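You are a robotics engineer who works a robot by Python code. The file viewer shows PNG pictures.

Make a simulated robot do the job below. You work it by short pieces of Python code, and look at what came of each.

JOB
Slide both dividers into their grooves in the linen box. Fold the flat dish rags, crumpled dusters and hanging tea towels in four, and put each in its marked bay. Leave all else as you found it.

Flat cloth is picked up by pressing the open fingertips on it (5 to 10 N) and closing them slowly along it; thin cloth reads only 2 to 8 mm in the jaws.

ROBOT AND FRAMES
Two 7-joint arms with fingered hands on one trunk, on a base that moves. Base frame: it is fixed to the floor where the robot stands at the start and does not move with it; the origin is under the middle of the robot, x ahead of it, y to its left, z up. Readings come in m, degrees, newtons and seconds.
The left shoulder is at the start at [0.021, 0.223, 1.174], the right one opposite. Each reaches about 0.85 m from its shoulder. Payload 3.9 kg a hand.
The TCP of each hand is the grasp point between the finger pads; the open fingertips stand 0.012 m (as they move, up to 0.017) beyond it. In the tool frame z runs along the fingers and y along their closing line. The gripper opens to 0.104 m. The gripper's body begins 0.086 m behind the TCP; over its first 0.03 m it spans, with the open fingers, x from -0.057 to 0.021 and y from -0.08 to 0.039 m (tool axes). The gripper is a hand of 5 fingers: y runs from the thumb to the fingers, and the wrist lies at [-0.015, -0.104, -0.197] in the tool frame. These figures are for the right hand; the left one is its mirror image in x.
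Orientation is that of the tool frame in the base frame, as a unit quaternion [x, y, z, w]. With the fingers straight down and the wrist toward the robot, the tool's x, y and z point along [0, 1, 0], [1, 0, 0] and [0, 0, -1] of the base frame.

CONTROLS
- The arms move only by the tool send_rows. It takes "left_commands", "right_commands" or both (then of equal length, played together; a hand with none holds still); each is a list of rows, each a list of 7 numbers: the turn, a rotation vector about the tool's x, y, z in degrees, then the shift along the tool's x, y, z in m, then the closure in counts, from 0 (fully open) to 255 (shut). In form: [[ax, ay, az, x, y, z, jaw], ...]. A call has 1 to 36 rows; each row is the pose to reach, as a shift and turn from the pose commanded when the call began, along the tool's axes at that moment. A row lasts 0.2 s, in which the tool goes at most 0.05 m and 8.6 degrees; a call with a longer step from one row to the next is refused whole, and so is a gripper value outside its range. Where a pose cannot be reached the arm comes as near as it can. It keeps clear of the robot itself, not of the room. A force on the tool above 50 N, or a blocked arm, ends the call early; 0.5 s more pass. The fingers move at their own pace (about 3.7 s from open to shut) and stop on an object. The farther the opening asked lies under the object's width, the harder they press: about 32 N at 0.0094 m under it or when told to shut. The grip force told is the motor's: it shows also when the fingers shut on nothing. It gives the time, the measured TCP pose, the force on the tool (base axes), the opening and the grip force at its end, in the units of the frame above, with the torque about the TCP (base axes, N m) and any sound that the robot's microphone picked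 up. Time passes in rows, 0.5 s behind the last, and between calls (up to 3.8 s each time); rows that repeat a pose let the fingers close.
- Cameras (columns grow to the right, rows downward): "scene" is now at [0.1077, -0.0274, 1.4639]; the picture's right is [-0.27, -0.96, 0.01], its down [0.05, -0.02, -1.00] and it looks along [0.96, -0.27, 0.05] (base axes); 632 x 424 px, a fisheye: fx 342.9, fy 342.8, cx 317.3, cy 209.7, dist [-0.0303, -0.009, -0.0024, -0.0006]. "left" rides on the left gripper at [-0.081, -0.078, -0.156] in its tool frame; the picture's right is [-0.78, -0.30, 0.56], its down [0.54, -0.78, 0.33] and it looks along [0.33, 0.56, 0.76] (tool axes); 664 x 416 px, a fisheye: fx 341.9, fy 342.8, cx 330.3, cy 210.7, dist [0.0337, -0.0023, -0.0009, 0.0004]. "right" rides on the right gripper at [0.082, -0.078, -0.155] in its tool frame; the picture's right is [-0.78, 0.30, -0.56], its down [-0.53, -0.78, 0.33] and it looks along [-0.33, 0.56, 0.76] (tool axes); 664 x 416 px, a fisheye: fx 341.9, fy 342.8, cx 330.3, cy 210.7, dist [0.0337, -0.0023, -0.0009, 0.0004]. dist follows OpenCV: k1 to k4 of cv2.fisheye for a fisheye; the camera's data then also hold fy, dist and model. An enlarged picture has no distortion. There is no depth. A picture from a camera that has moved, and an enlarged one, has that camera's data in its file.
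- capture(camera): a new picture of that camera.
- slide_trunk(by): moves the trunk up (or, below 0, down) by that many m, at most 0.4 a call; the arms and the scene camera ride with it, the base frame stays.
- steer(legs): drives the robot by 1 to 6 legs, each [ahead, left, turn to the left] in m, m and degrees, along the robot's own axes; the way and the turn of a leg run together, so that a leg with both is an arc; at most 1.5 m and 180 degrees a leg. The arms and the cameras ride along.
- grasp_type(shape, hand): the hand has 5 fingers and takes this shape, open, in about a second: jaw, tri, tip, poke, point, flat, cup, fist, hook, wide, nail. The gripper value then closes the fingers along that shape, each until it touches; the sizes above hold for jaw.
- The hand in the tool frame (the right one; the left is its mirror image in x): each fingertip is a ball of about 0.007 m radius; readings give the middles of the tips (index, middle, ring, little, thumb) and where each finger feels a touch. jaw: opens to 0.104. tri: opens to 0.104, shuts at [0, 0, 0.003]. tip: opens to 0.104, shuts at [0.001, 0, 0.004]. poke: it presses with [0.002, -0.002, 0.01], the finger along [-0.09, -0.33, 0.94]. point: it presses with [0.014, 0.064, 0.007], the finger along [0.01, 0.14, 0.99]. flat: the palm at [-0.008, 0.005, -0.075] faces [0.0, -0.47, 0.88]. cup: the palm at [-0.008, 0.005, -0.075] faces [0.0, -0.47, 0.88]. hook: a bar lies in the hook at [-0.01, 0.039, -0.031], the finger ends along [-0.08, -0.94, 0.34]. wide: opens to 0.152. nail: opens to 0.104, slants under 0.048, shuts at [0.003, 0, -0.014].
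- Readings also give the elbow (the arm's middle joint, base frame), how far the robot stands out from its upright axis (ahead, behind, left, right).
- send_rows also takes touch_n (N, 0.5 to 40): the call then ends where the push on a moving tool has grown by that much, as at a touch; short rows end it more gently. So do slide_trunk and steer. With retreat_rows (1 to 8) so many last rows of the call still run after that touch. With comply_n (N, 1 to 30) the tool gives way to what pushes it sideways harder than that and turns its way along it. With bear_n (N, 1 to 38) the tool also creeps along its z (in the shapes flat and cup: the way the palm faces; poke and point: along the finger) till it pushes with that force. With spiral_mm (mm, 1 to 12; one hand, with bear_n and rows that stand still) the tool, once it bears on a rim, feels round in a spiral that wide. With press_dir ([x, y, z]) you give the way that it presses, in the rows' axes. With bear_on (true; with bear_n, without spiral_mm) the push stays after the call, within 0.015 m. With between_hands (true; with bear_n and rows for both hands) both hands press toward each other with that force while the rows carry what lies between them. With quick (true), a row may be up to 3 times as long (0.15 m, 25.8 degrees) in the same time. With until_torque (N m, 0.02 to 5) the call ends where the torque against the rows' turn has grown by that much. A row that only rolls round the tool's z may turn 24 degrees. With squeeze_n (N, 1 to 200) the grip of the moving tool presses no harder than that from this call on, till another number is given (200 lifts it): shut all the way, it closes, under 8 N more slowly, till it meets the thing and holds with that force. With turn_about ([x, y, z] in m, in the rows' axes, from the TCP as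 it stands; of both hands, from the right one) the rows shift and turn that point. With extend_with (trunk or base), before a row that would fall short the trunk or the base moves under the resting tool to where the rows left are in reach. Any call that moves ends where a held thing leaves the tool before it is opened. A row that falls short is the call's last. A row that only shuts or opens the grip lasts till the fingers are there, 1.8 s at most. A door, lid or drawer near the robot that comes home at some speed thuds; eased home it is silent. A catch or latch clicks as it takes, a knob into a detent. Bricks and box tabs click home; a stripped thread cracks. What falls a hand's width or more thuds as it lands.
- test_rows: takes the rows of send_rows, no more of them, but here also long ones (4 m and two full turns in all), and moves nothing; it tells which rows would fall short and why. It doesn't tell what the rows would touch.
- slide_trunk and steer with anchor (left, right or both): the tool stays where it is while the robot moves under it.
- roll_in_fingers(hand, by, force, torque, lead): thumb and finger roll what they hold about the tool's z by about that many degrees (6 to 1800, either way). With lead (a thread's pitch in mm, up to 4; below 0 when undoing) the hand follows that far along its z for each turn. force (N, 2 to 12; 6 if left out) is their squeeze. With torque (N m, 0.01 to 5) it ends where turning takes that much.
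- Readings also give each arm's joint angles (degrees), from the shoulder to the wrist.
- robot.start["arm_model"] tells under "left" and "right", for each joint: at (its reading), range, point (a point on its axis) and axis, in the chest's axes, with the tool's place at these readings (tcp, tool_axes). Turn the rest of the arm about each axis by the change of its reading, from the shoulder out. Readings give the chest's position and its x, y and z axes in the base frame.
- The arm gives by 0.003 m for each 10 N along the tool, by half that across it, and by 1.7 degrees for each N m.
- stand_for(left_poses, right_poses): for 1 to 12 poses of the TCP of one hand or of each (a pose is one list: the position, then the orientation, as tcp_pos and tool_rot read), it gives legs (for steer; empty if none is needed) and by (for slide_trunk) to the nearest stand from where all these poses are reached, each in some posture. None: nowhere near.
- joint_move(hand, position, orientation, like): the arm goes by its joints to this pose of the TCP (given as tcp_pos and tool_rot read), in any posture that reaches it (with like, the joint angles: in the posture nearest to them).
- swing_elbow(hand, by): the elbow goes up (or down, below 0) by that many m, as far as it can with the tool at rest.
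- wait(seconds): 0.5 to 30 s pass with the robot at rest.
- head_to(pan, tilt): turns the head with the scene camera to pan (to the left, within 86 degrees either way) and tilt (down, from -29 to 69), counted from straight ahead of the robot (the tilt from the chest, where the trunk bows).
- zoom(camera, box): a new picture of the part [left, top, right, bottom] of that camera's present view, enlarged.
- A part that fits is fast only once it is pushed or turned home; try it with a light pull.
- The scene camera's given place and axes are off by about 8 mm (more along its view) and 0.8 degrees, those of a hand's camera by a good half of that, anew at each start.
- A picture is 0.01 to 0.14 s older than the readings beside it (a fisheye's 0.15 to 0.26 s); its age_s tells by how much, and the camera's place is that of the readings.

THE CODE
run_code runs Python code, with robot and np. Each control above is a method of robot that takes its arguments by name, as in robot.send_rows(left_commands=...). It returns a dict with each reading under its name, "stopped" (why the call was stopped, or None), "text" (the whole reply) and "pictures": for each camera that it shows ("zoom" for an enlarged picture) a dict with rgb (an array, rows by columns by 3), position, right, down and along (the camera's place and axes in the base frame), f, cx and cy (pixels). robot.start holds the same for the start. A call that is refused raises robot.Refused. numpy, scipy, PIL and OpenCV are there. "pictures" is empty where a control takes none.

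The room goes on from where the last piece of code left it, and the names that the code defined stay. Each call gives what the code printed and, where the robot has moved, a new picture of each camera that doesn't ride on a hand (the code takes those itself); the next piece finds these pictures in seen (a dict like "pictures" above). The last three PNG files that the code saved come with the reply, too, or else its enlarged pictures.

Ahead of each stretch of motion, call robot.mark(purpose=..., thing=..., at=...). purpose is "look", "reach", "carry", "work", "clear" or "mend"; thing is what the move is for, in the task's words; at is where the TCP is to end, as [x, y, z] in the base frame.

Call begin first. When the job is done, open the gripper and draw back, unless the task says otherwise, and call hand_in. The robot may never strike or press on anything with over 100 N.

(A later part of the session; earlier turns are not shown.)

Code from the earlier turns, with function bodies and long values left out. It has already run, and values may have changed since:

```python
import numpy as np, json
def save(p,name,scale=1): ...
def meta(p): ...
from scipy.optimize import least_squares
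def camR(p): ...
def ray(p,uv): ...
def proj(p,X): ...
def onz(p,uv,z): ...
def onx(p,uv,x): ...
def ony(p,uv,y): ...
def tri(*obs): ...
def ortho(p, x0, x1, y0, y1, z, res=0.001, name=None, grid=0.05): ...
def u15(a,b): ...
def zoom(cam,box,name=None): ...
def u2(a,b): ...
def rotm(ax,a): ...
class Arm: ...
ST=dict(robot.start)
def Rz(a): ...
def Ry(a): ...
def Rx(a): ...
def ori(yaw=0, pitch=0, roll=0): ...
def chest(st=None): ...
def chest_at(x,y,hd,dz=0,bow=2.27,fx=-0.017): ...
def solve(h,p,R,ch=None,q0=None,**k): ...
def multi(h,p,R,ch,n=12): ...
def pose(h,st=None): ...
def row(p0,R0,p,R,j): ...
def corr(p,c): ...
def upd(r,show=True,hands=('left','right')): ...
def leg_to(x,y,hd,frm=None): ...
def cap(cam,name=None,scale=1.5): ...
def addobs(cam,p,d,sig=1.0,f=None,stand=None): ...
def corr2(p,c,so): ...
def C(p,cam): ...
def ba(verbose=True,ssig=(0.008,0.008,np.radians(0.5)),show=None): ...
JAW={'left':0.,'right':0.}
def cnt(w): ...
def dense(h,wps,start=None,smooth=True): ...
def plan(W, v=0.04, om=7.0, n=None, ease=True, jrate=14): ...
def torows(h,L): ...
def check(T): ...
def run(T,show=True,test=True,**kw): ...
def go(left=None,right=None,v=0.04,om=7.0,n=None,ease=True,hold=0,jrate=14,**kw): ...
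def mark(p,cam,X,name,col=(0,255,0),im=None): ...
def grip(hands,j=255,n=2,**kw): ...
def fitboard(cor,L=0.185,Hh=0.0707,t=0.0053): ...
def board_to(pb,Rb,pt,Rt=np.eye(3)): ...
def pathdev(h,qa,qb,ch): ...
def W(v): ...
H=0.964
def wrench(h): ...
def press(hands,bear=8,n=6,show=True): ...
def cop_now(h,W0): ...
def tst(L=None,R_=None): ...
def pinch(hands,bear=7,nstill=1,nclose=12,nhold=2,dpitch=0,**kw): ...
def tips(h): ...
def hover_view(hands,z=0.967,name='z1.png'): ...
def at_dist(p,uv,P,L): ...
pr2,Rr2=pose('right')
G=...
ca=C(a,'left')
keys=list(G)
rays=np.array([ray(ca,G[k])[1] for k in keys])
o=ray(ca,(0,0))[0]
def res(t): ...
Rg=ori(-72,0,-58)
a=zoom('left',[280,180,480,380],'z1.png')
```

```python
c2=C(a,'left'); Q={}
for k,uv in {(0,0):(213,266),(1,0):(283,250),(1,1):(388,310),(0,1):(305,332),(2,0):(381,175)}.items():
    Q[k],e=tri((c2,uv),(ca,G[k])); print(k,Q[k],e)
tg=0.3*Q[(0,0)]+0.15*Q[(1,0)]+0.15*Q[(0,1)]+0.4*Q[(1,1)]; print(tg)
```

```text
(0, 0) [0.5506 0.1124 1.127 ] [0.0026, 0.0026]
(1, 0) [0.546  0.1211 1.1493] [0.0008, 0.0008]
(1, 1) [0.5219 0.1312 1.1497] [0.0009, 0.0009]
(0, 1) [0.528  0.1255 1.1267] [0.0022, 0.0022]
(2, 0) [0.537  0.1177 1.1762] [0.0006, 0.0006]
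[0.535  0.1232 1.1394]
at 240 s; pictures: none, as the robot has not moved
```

```python
r=go(left=[([0.555,0.128,1.145],Rg,cnt(0.034)),([0.536,0.123,1.140],Rg,cnt(0.022))],v=0.015)
r=grip(['left'],255,2,squeeze_n=15)
print(ST['left_fingertips'])
a=zoom('left',[280,180,480,380],'z1.png')
```

```text
t 242.1 stopped: None base [0.1157, 0.1242, -0.9] chest [0.0954, 0.1255, 1.179]
  left [0.537  0.1232 1.1398] ypr [-72.   -0.1 -58. ] F [0.6, -0.2, 0.2] M [0.04, 0.02, -0.1] w 0.0219 g 0.1 q [87.2, 24.9, -70.2, 69.7, 141.6, -84.9, -1.4] el [0.443, 0.463, 1.159]
  | left joints allow a turn about the tool's z of: [60.0, -120.0]
t 244.7 stopped: None base [0.1157, 0.1242, -0.9] chest [0.0954, 0.1255, 1.179]
  left [0.5364 0.1224 1.1399] ypr [-72.   -0.1 -58. ] F [1.0, -0.2, 0.2] M [0.02, 0.02, -0.09] w 0.0 g 15.0 q [87.2, 24.9, -70.2, 69.8, 141.6, -84.8, -1.4] el [0.443, 0.463, 1.159]
  | left_mean force: [0.62, -0.12, 0.2]
  | right_mean force: [0.07, -0.31, -0.24]
  | left joints allow a turn about the tool's z of: [60.0, -120.0]
[[-0.0025, 0.0051, 0.0051], [0.0091, -0.0041, -0.0555], [0.0245, -0.0071, -0.063], [0.0367, -0.0082, -0.0687], [0.0018, -0.007, 0.0024]]
at 245 s; pictures: scene, z1.png
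```

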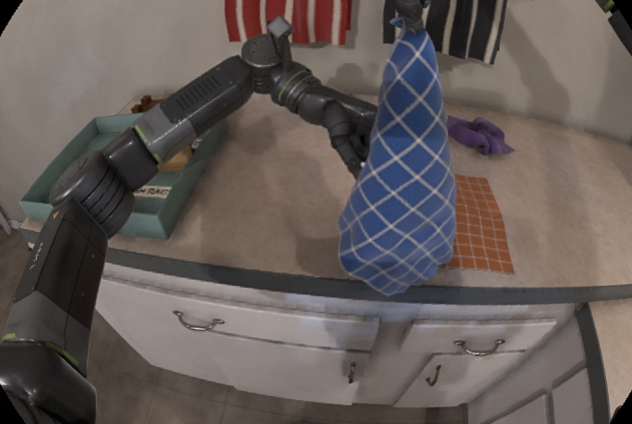

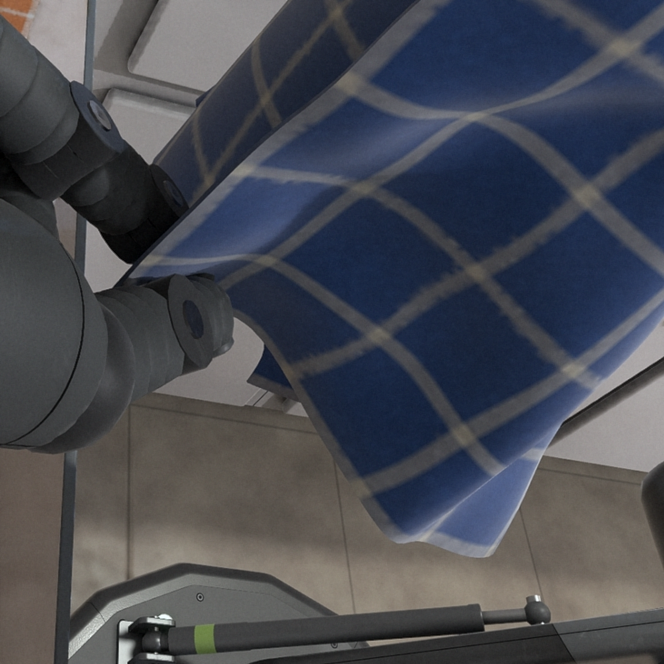

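```python
robot.mark(purpose="mend", thing="blue dish rag", at=[0.52,0.365,1.26])
T=plan({'left':[([0.535,0.25,1.185],ori(-45,0,-35)),([0.52,0.36,1.26],ori(-5,0,-5))],'right':[([0.49,0.115,1.325],ori(112)),([0.52,0.15,1.26],ori(80))]},v=0.03,om=6); print(check(T))
print([round(float(np.linalg.norm(l[0]-r_[0])),3) for l,r_ in zip(T['left'],T['right'])])
r=run(T)
S43=cap('scene','s.png',2); L43=cap('left','l.png'); R43=cap('right','r.png')
```

```text
every row is in reach
left fingertips at the last pose, as now bent (base frame): [[0.524, 0.358, 1.254], [0.518, 0.375, 1.316], [0.516, 0.392, 1.32], [0.516, 0.404, 1.325], [0.513, 0.362, 1.256]]
right fingertips at the last pose, as now bent (base frame): [[0.518, 0.155, 1.258], [0.527, 0.146, 1.319], [0.543, 0.142, 1.325], [0.555, 0.138, 1.33], [0.526, 0.15, 1.261]]
[0.211, 0.208, 0.204, 0.202, 0.201, 0.2, 0.2, 0.199, 0.199, 0.2, 0.2, 0.201, 0.203, 0.204, 0.207, 0.209, 0.21]
t 247.5 stopped: stopped in row 8 (right hand): the held thing left the tool; the commanded pose is now the measured one base [0.1157, 0.1242, -0.9] chest [0.0945, 0.1262, 1.1798]
  left [0.5351 0.2606 1.1887] ypr [-42.5  -0.1 -33.4] F [0.4, -0.3, -0.2] M [0.01, 0.04, -0.07] w 0.0 g 15.8 q [99.9, 55.5, -69.7, 98.7, 123.1, -73.7, 18.1] el [0.339, 0.604, 1.213]
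  right [0.4921 0.1174 1.3222] ypr [109.9  -0.1   0.4] F [0.2, -0.2, -0.1] M [0.04, 0.03, 0.0] w 0.0 g 3.0 q [127.1, 18.0, -81.2, 66.7, 144.9, -94.4, -43.6] el [0.386, -0.185, 1.364]
  | left joints allow a turn about the tool's z of: [100.0, -150.0]
  | right joints allow a turn about the tool's z of: [180.0, -30.0]
  | stopped in row 8 (right hand): the held thing left the tool; the commanded pose is now the measured one
at 249 s; pictures: scene, s.png, l.png, r.png
```

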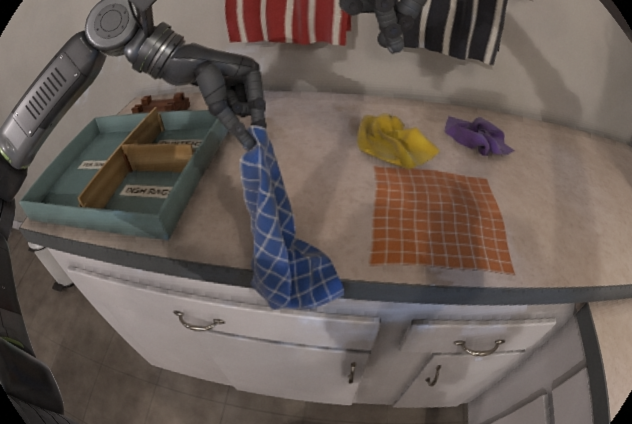

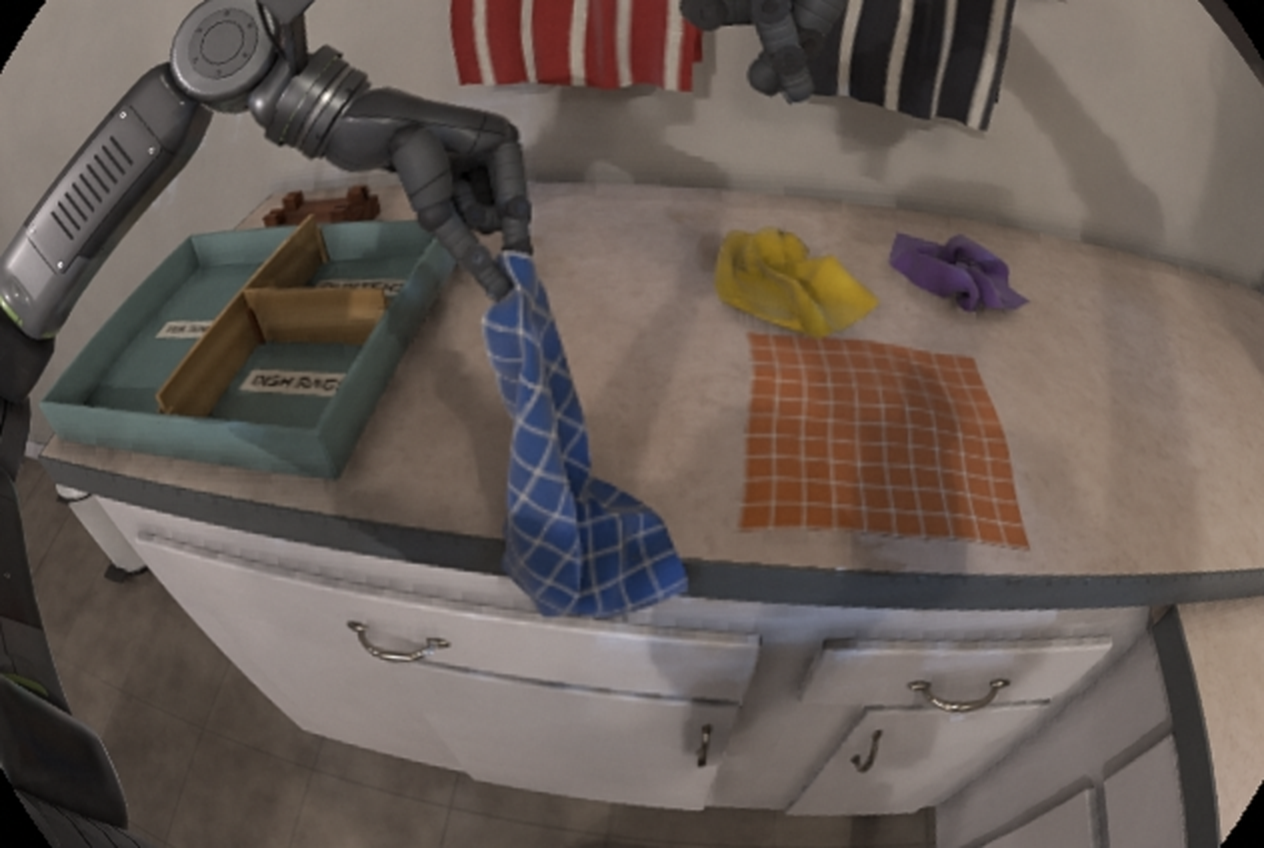

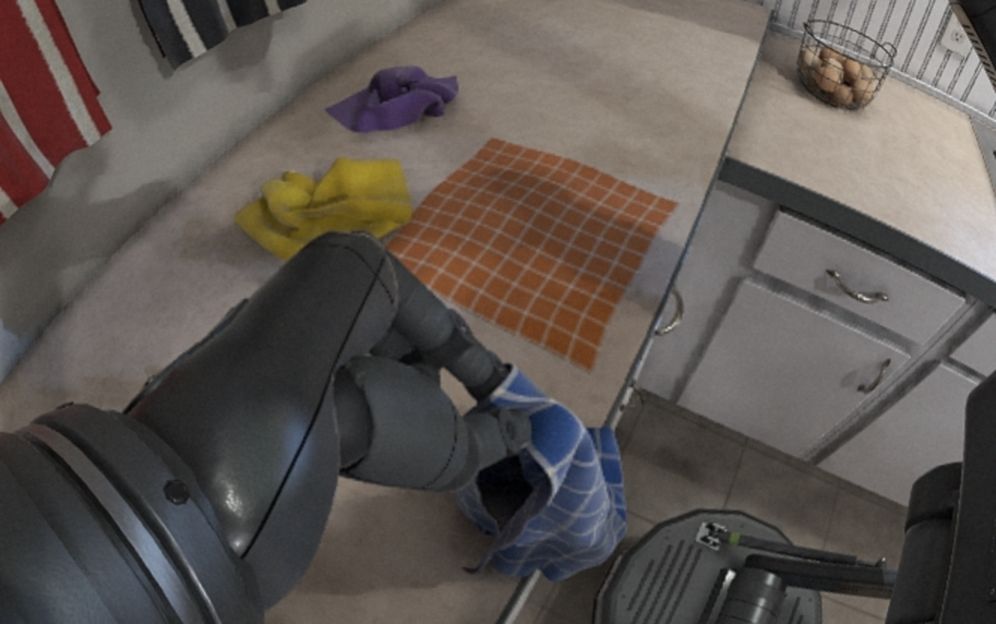

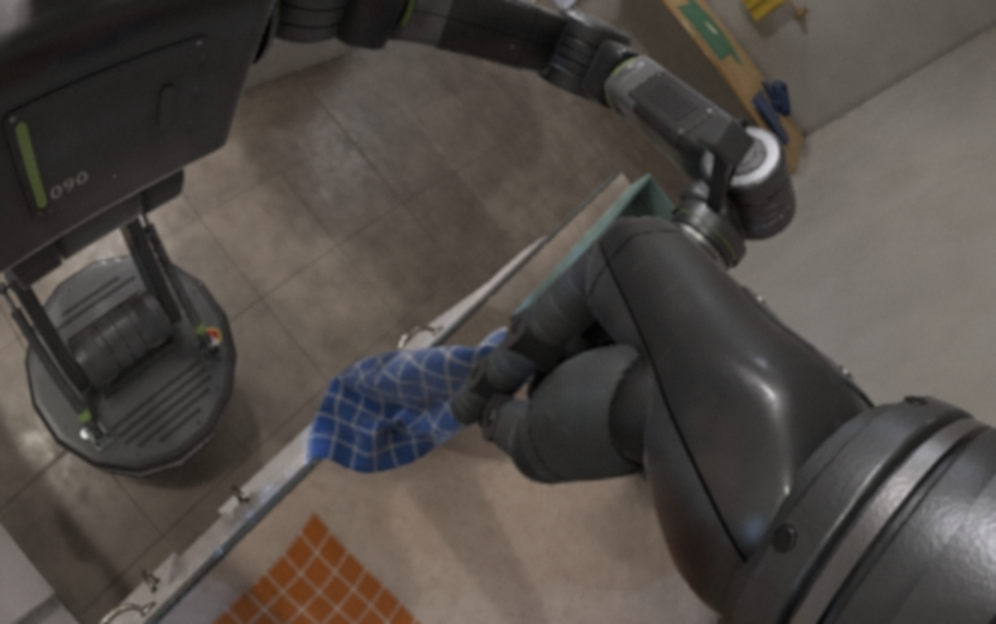

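```python
robot.mark(purpose="mend", thing="blue dish rag", at=[0.62,0.24,1.35])
JAW['right']=255
r=go(left=[([0.57,0.26,1.29],ori(-25,0,-15)),([0.62,0.24,1.35],ori(-10,0,0))],right=[([0.52,0.02,1.28],ori(60,0,25),cnt(0.04)),([0.59,-0.01,1.15],ori(10,0,60),cnt(0.07))],v=0.04)
r=upd(robot.grasp_type(shape='tri',hand='right'),hands=['right']); JAW['right']=0; print(ST['right_fingertips'])
S44=cap('scene','s.png',2); L44=cap('left','l.png'); R44=cap('right','r.png')
```

```text
t 254.1 stopped: None base [0.1157, 0.1242, -0.9] chest [0.0945, 0.1242, 1.1789]
  left [0.6192 0.239  1.3493] ypr [-9.8  0.1  0.1] F [0.3, -0.3, -0.5] M [0.02, 0.01, -0.02] w 0.0 g 14.9 q [131.1, 26.4, -81.1, 71.4, 92.5, -96.2, 38.5] el [0.371, 0.472, 1.371]
  right [ 0.5898 -0.0104  1.1499] ypr [10.2 -0.2 60.1] F [0.4, -0.9, 0.1] M [0.03, 0.07, 0.07] w 0.0729 g 0.0 q [110.7, 64.4, -102.5, 107.3, 132.3, -30.7, 34.0] el [0.277, -0.388, 1.225]
  | left joints allow a turn about the tool's z of: [80.0, -80.0]
  | right joints allow a turn about the tool's z of: [150.0, -140.0]
t 255.1 stopped: None base [0.1157, 0.1242, -0.9] chest [0.0944, 0.124, 1.1789]
  right [ 0.5896 -0.0106  1.1498] ypr [10.2 -0.2 60.1] F [0.3, -0.8, 0.0] M [0.04, 0.05, 0.04] w 0.0963 g 0.1 q [110.7, 64.4, -102.5, 107.4, 132.3, -30.7, 34.0] el [0.277, -0.388, 1.225]
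[[0.0077, 0.0579, 0.0029], [-0.0089, 0.053, 0.0039], [-0.0251, -0.008, -0.0554], [-0.0372, -0.0082, -0.0626], [-0.0006, -0.0588, 0.0023]]
at 256 s; pictures: scene, s.png, l.png, r.png
```

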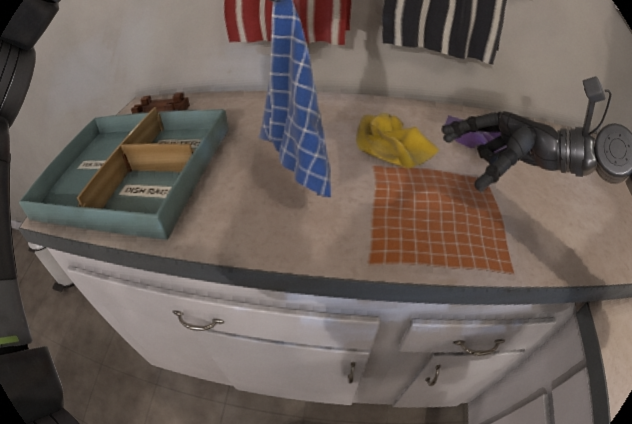

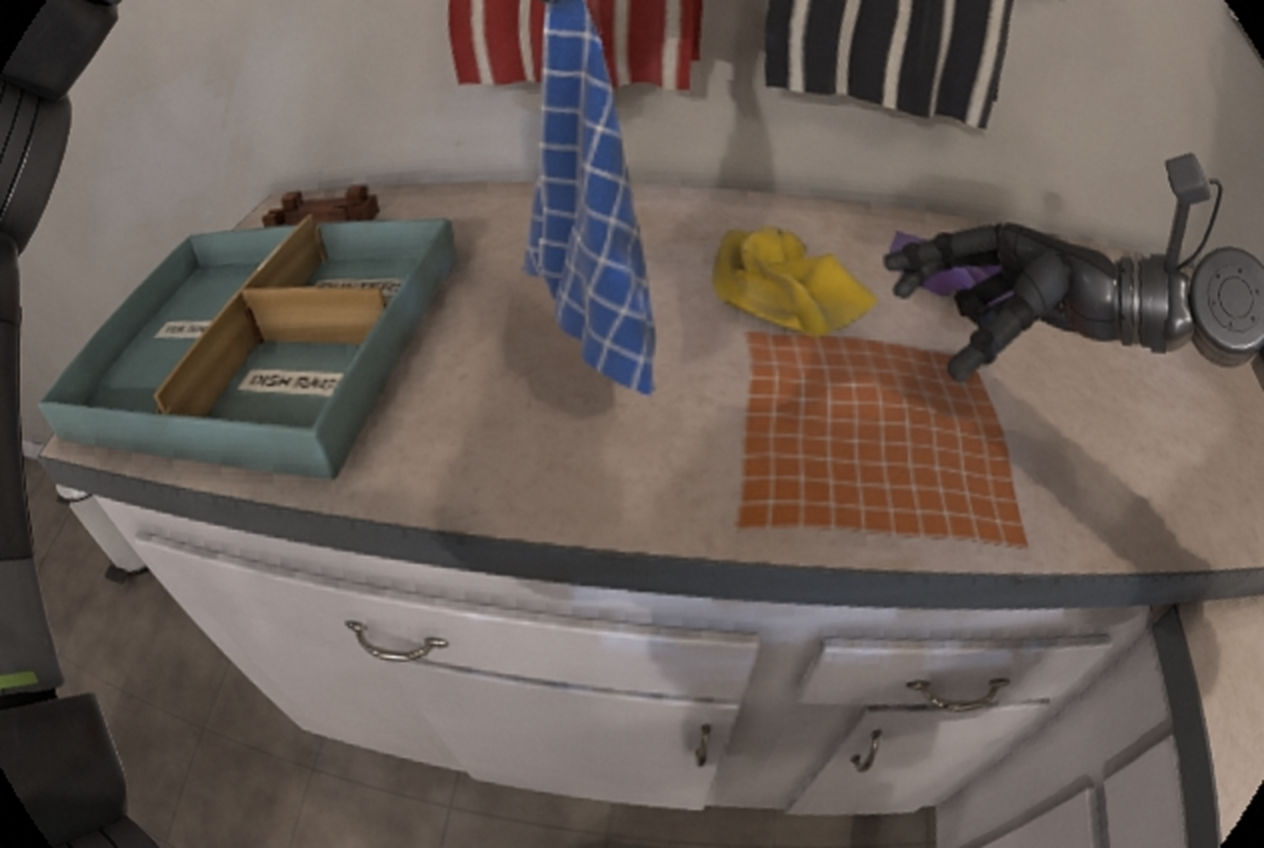

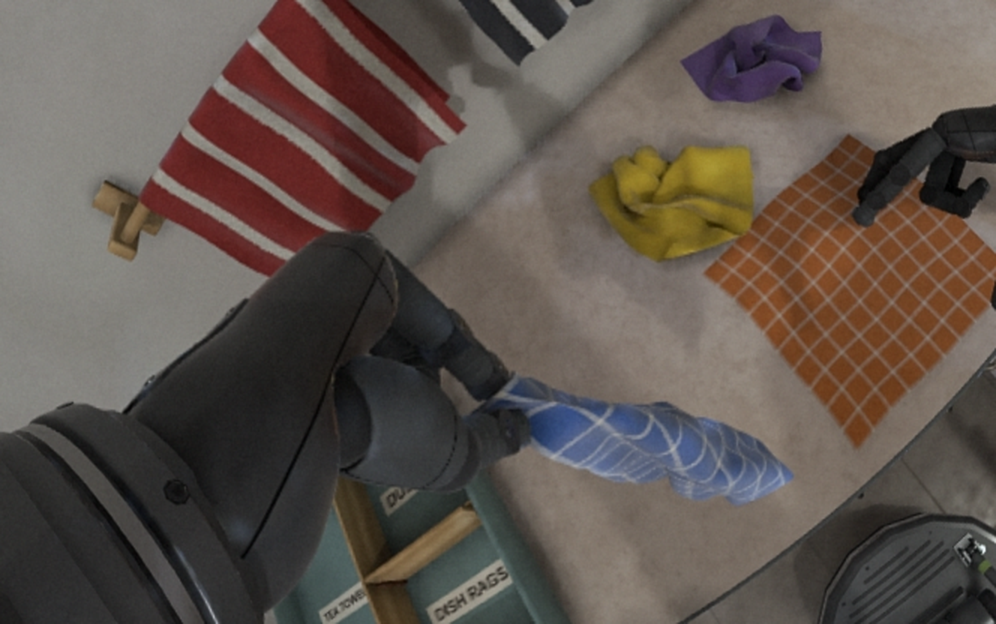

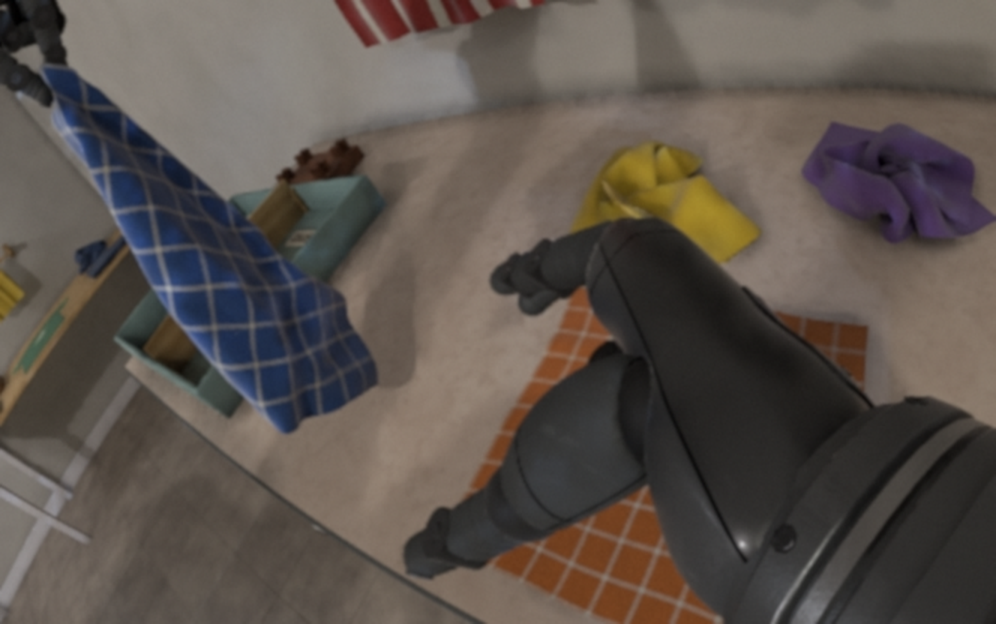

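```python
pl,Rl=pose('left'); print(at_dist(C(S44,'scene'),u2(527,272),pl,0.24))
T=plan({'left':[([0.56,0.21,1.35],ori(-62)),([0.52,0.19,1.35],ori(-118))],'right':[([0.60,-0.02,1.15],ori(22,0,60),cnt(0.07)),([0.60,-0.02,1.15],ori(35,0,60),cnt(0.05))]},om=7.5); print(check(T))
r=run(T)
S45=cap('scene','s.png',2); L45=cap('left','l.png'); R45=cap('right','r.png')
```

```text
[array([0.392 , 0.1977, 1.2833]), array([0.6567, 0.2845, 1.1168])]
every row is in reach
left fingertips at the last pose, as now bent (base frame): [[0.516, 0.187, 1.345], [0.529, 0.188, 1.409], [0.544, 0.182, 1.416], [0.555, 0.179, 1.42], [0.524, 0.196, 1.347]]
right fingertips at the last pose, as now bent (base frame): [[0.643, 0.019, 1.156], [0.648, 0.013, 1.142], [0.628, -0.074, 1.157], [0.634, -0.084, 1.15], [0.55, -0.053, 1.15]]
t 259.7 stopped: None base [0.1157, 0.1242, -0.9] chest [0.0948, 0.1239, 1.1799]
  left [0.5195 0.1908 1.3509] ypr [-117.9    0.1   -0.2] F [0.2, -0.1, -0.4] M [0.02, 0.02, -0.02] w 0.0 g 15.2 q [120.1, 16.3, -61.7, 52.9, 132.3, -115.3, -48.8] el [0.415, 0.418, 1.338]
  right [ 0.5998 -0.0202  1.1503] ypr [34.5  0.2 60.2] F [0.8, -0.8, -0.2] M [0.06, 0.05, 0.06] w 0.0491 g 0.1 q [91.9, 52.2, -79.4, 81.6, 145.7, -63.6, 6.4] el [0.341, -0.349, 1.182]
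  | left joints allow a turn about the tool's z of: [0.0, -200.0]
  | right joints allow a turn about the tool's z of: [120.0, -80.0]
at 261 s; pictures: scene, s.png, l.png, r.png
```

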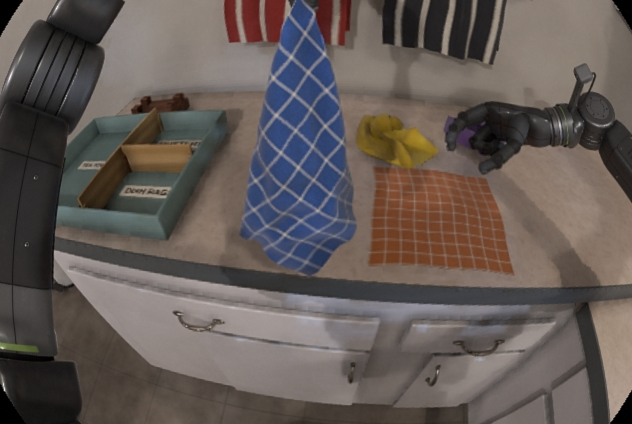

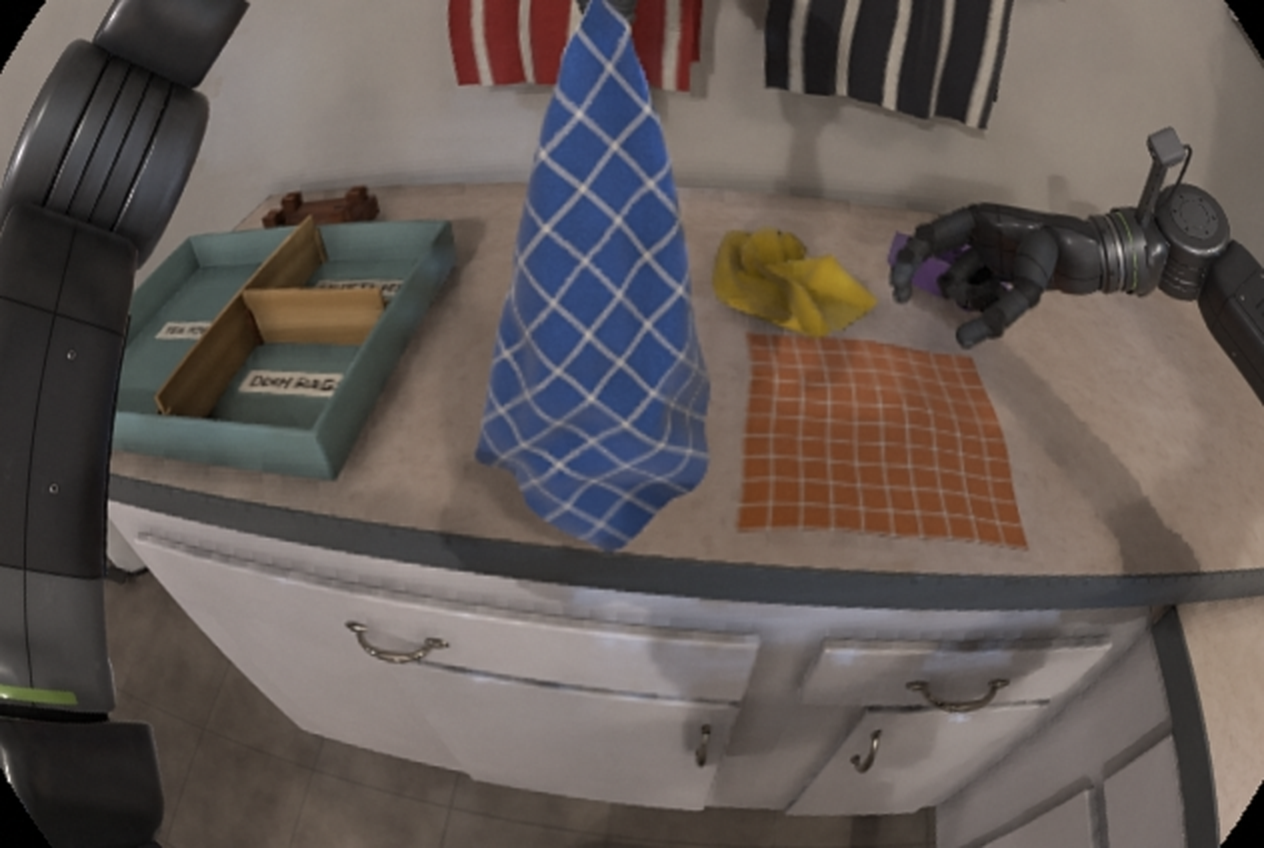

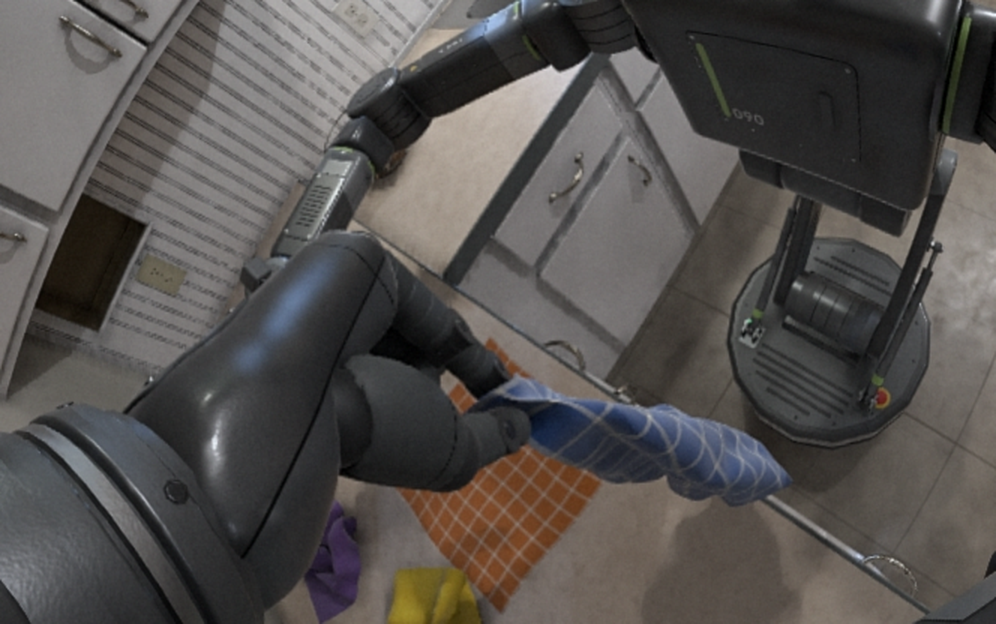

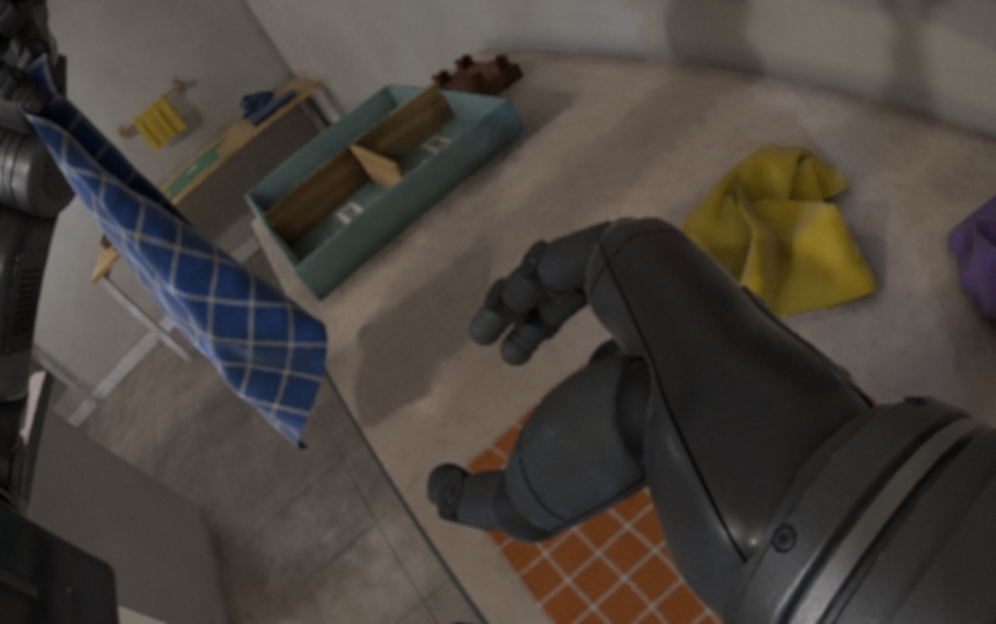

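```python
robot.mark(purpose="mend", thing="blue dish rag", at=[0.82,0.27,1.03])
T=plan({'left':[([0.56,0.25,1.355],ori(-30)),([0.52,0.27,1.345],ori(55))],'right':[([0.60,-0.05,1.15],ori(20,0,35),cnt(0.05)),([0.62,-0.03,1.14],ori(15,0,10),cnt(0.05))]},om=8); print(check(T))
r=run(T)
S46=cap('scene','s.png',2)
```

```text
every row is in reach
left fingertips at the last pose, as now bent (base frame): [[0.526, 0.274, 1.339], [0.512, 0.274, 1.403], [0.498, 0.281, 1.41], [0.487, 0.286, 1.414], [0.516, 0.266, 1.341]]
right fingertips at the last pose, as now bent (base frame): [[0.648, -0.013, 1.138], [0.653, -0.029, 1.135], [0.622, -0.064, 1.19], [0.624, -0.076, 1.195], [0.588, -0.038, 1.137]]
t 265.9 stopped: None base [0.1157, 0.1242, -0.9] chest [0.0939, 0.1242, 1.1796]
  left [0.5198 0.27   1.344 ] ypr [54.8  0.3 -0.1] F [0.6, -0.1, -0.4] M [0.02, 0.07, 0.02] w 0.0 g 15.3 q [156.0, 19.3, -112.3, 82.4, 110.2, -113.9, 101.1] el [0.283, 0.436, 1.459]
  right [ 0.6196 -0.0288  1.1396] ypr [15.4 -0.1 10. ] F [0.1, -0.4, -0.1] M [0.06, 0.02, 0.01] w 0.0491 g 0.1 q [118.0, 47.6, -96.7, 101.5, 92.7, -64.5, 44.0] el [0.338, -0.331, 1.28]
  | left joints allow a turn about the tool's z of: [170.0, -30.0]
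  | right joints allow a turn about the tool's z of: [140.0, -120.0]
at 266 s; pictures: scene, s.png
```

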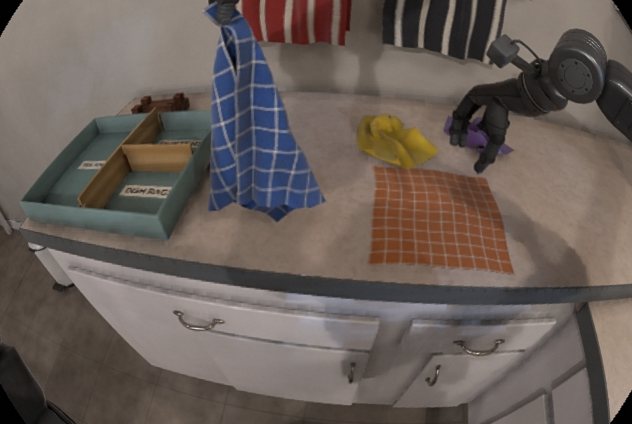

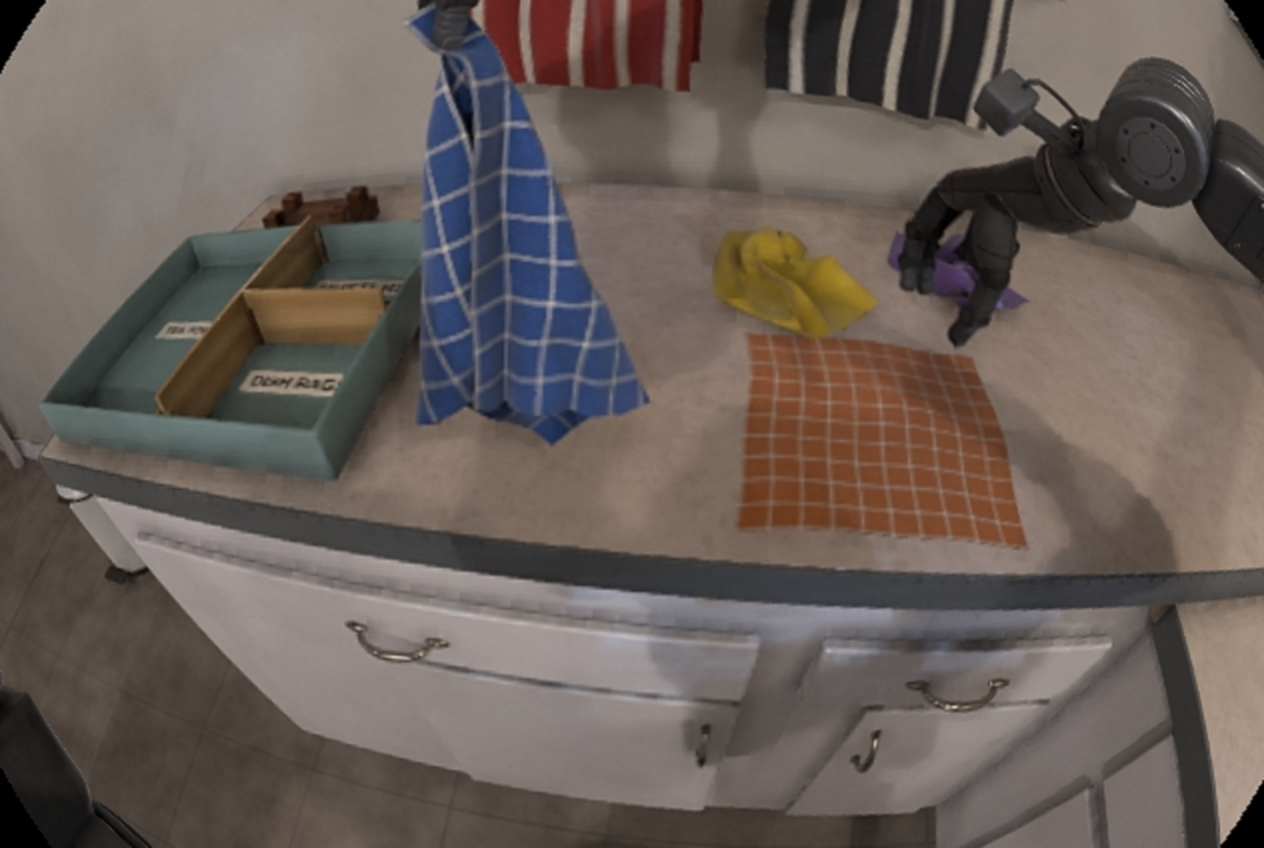

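```python
print(tri((C(S46,'scene'),u2(553,444)),(C(cap('left'),'left'),u15(792,480))))
T=plan({'left':[([0.50,0.27,1.315],ori(55)),([0.55,0.27,1.285],ori(55)),([0.64,0.27,1.24],ori(50)),([0.74,0.275,1.14],ori(35)),([0.80,0.28,1.04],ori(20)),([0.815,0.28,1.0],ori(15))]},v=0.035); print(check(T))
r=run(T)
S47=cap('scene','s.png',2); L47=cap('left','l.png'); R47=cap('right','r.png')
```

```text
(array([0.5447, 0.2134, 1.0487]), [0.0307, 0.0307])
every row is in reach
left fingertips at the last pose, as now bent (base frame): [[0.821, 0.278, 0.996], [0.811, 0.287, 1.059], [0.805, 0.302, 1.066], [0.8, 0.313, 1.07], [0.809, 0.28, 0.997]]
t 271.2 stopped: None base [0.1157, 0.1242, -0.9] chest [0.0953, 0.1243, 1.1799]
  left [0.8152 0.2783 0.9996] ypr [15.  -0.4 -0.2] F [0.4, -0.4, -0.1] M [0.06, 0.03, 0.03] w 0.0 g 15.5 q [106.9, 15.8, -120.0, 54.5, 85.0, -56.1, 60.9] el [0.449, 0.415, 1.251]
  | left joints allow a turn about the tool's z of: [70.0, -40.0]
at 271 s; pictures: scene, s.png, l.png, r.png
```

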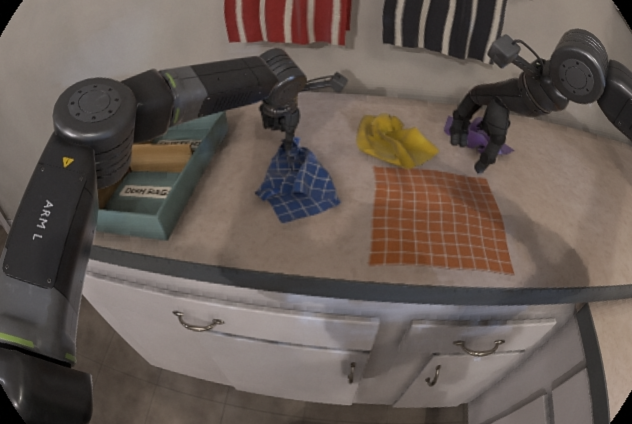

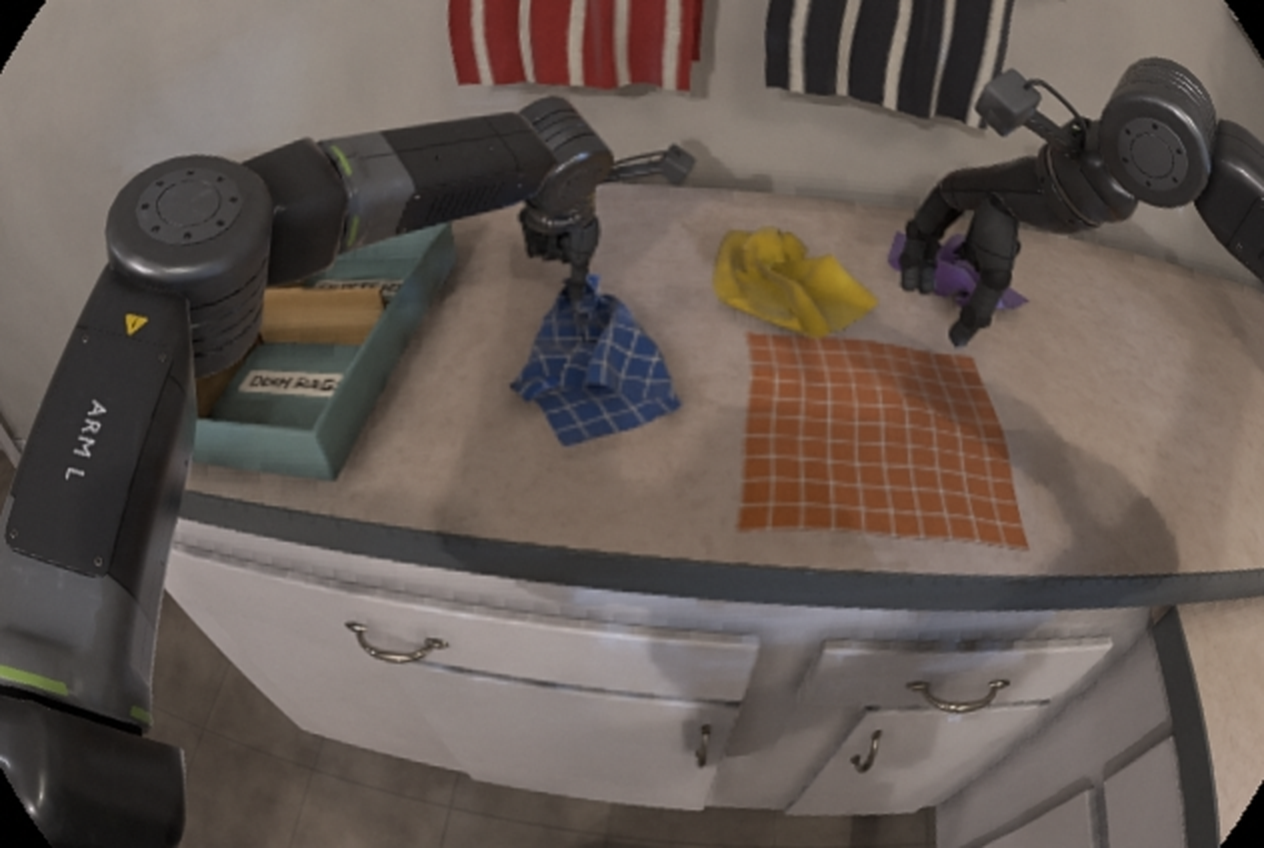

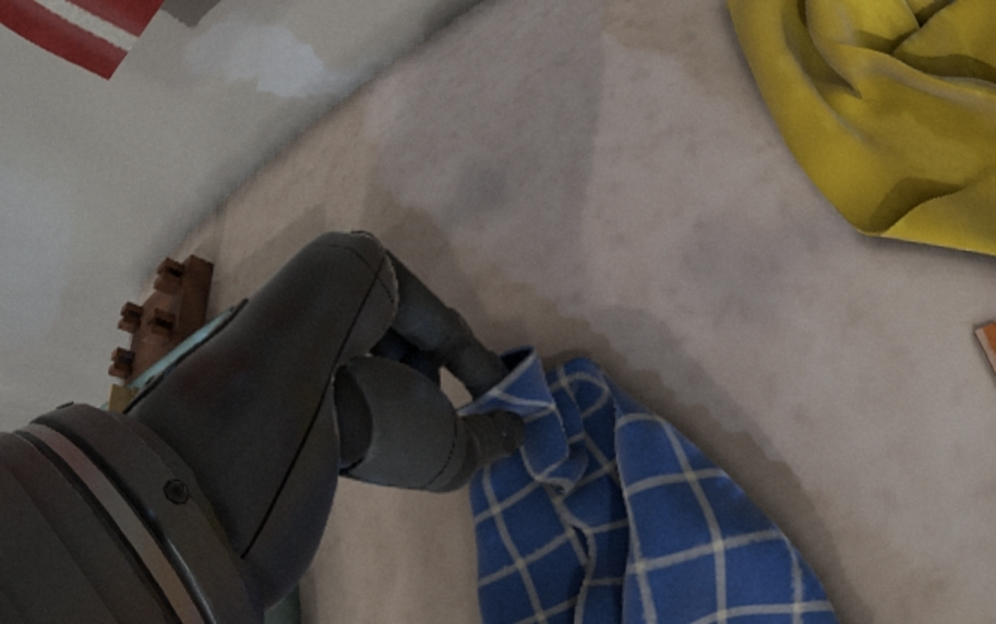

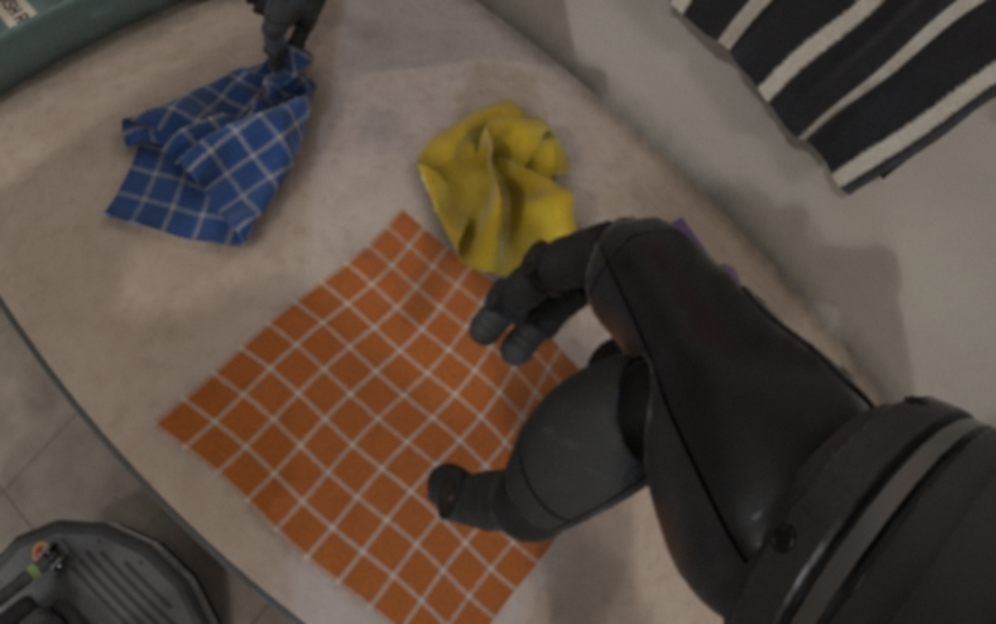

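```python
b=zoom('scene',[248,128,350,230],'z1.png'); c=zoom('right',[60,20,225,180],'z2.png')
ortho(C(b,'scene'),0.55,0.90,0.10,0.42,H+0.015,res=0.0005,name='o.png');
```

```text
at 271 s; pictures: z1.png, z2.png, o.png
```

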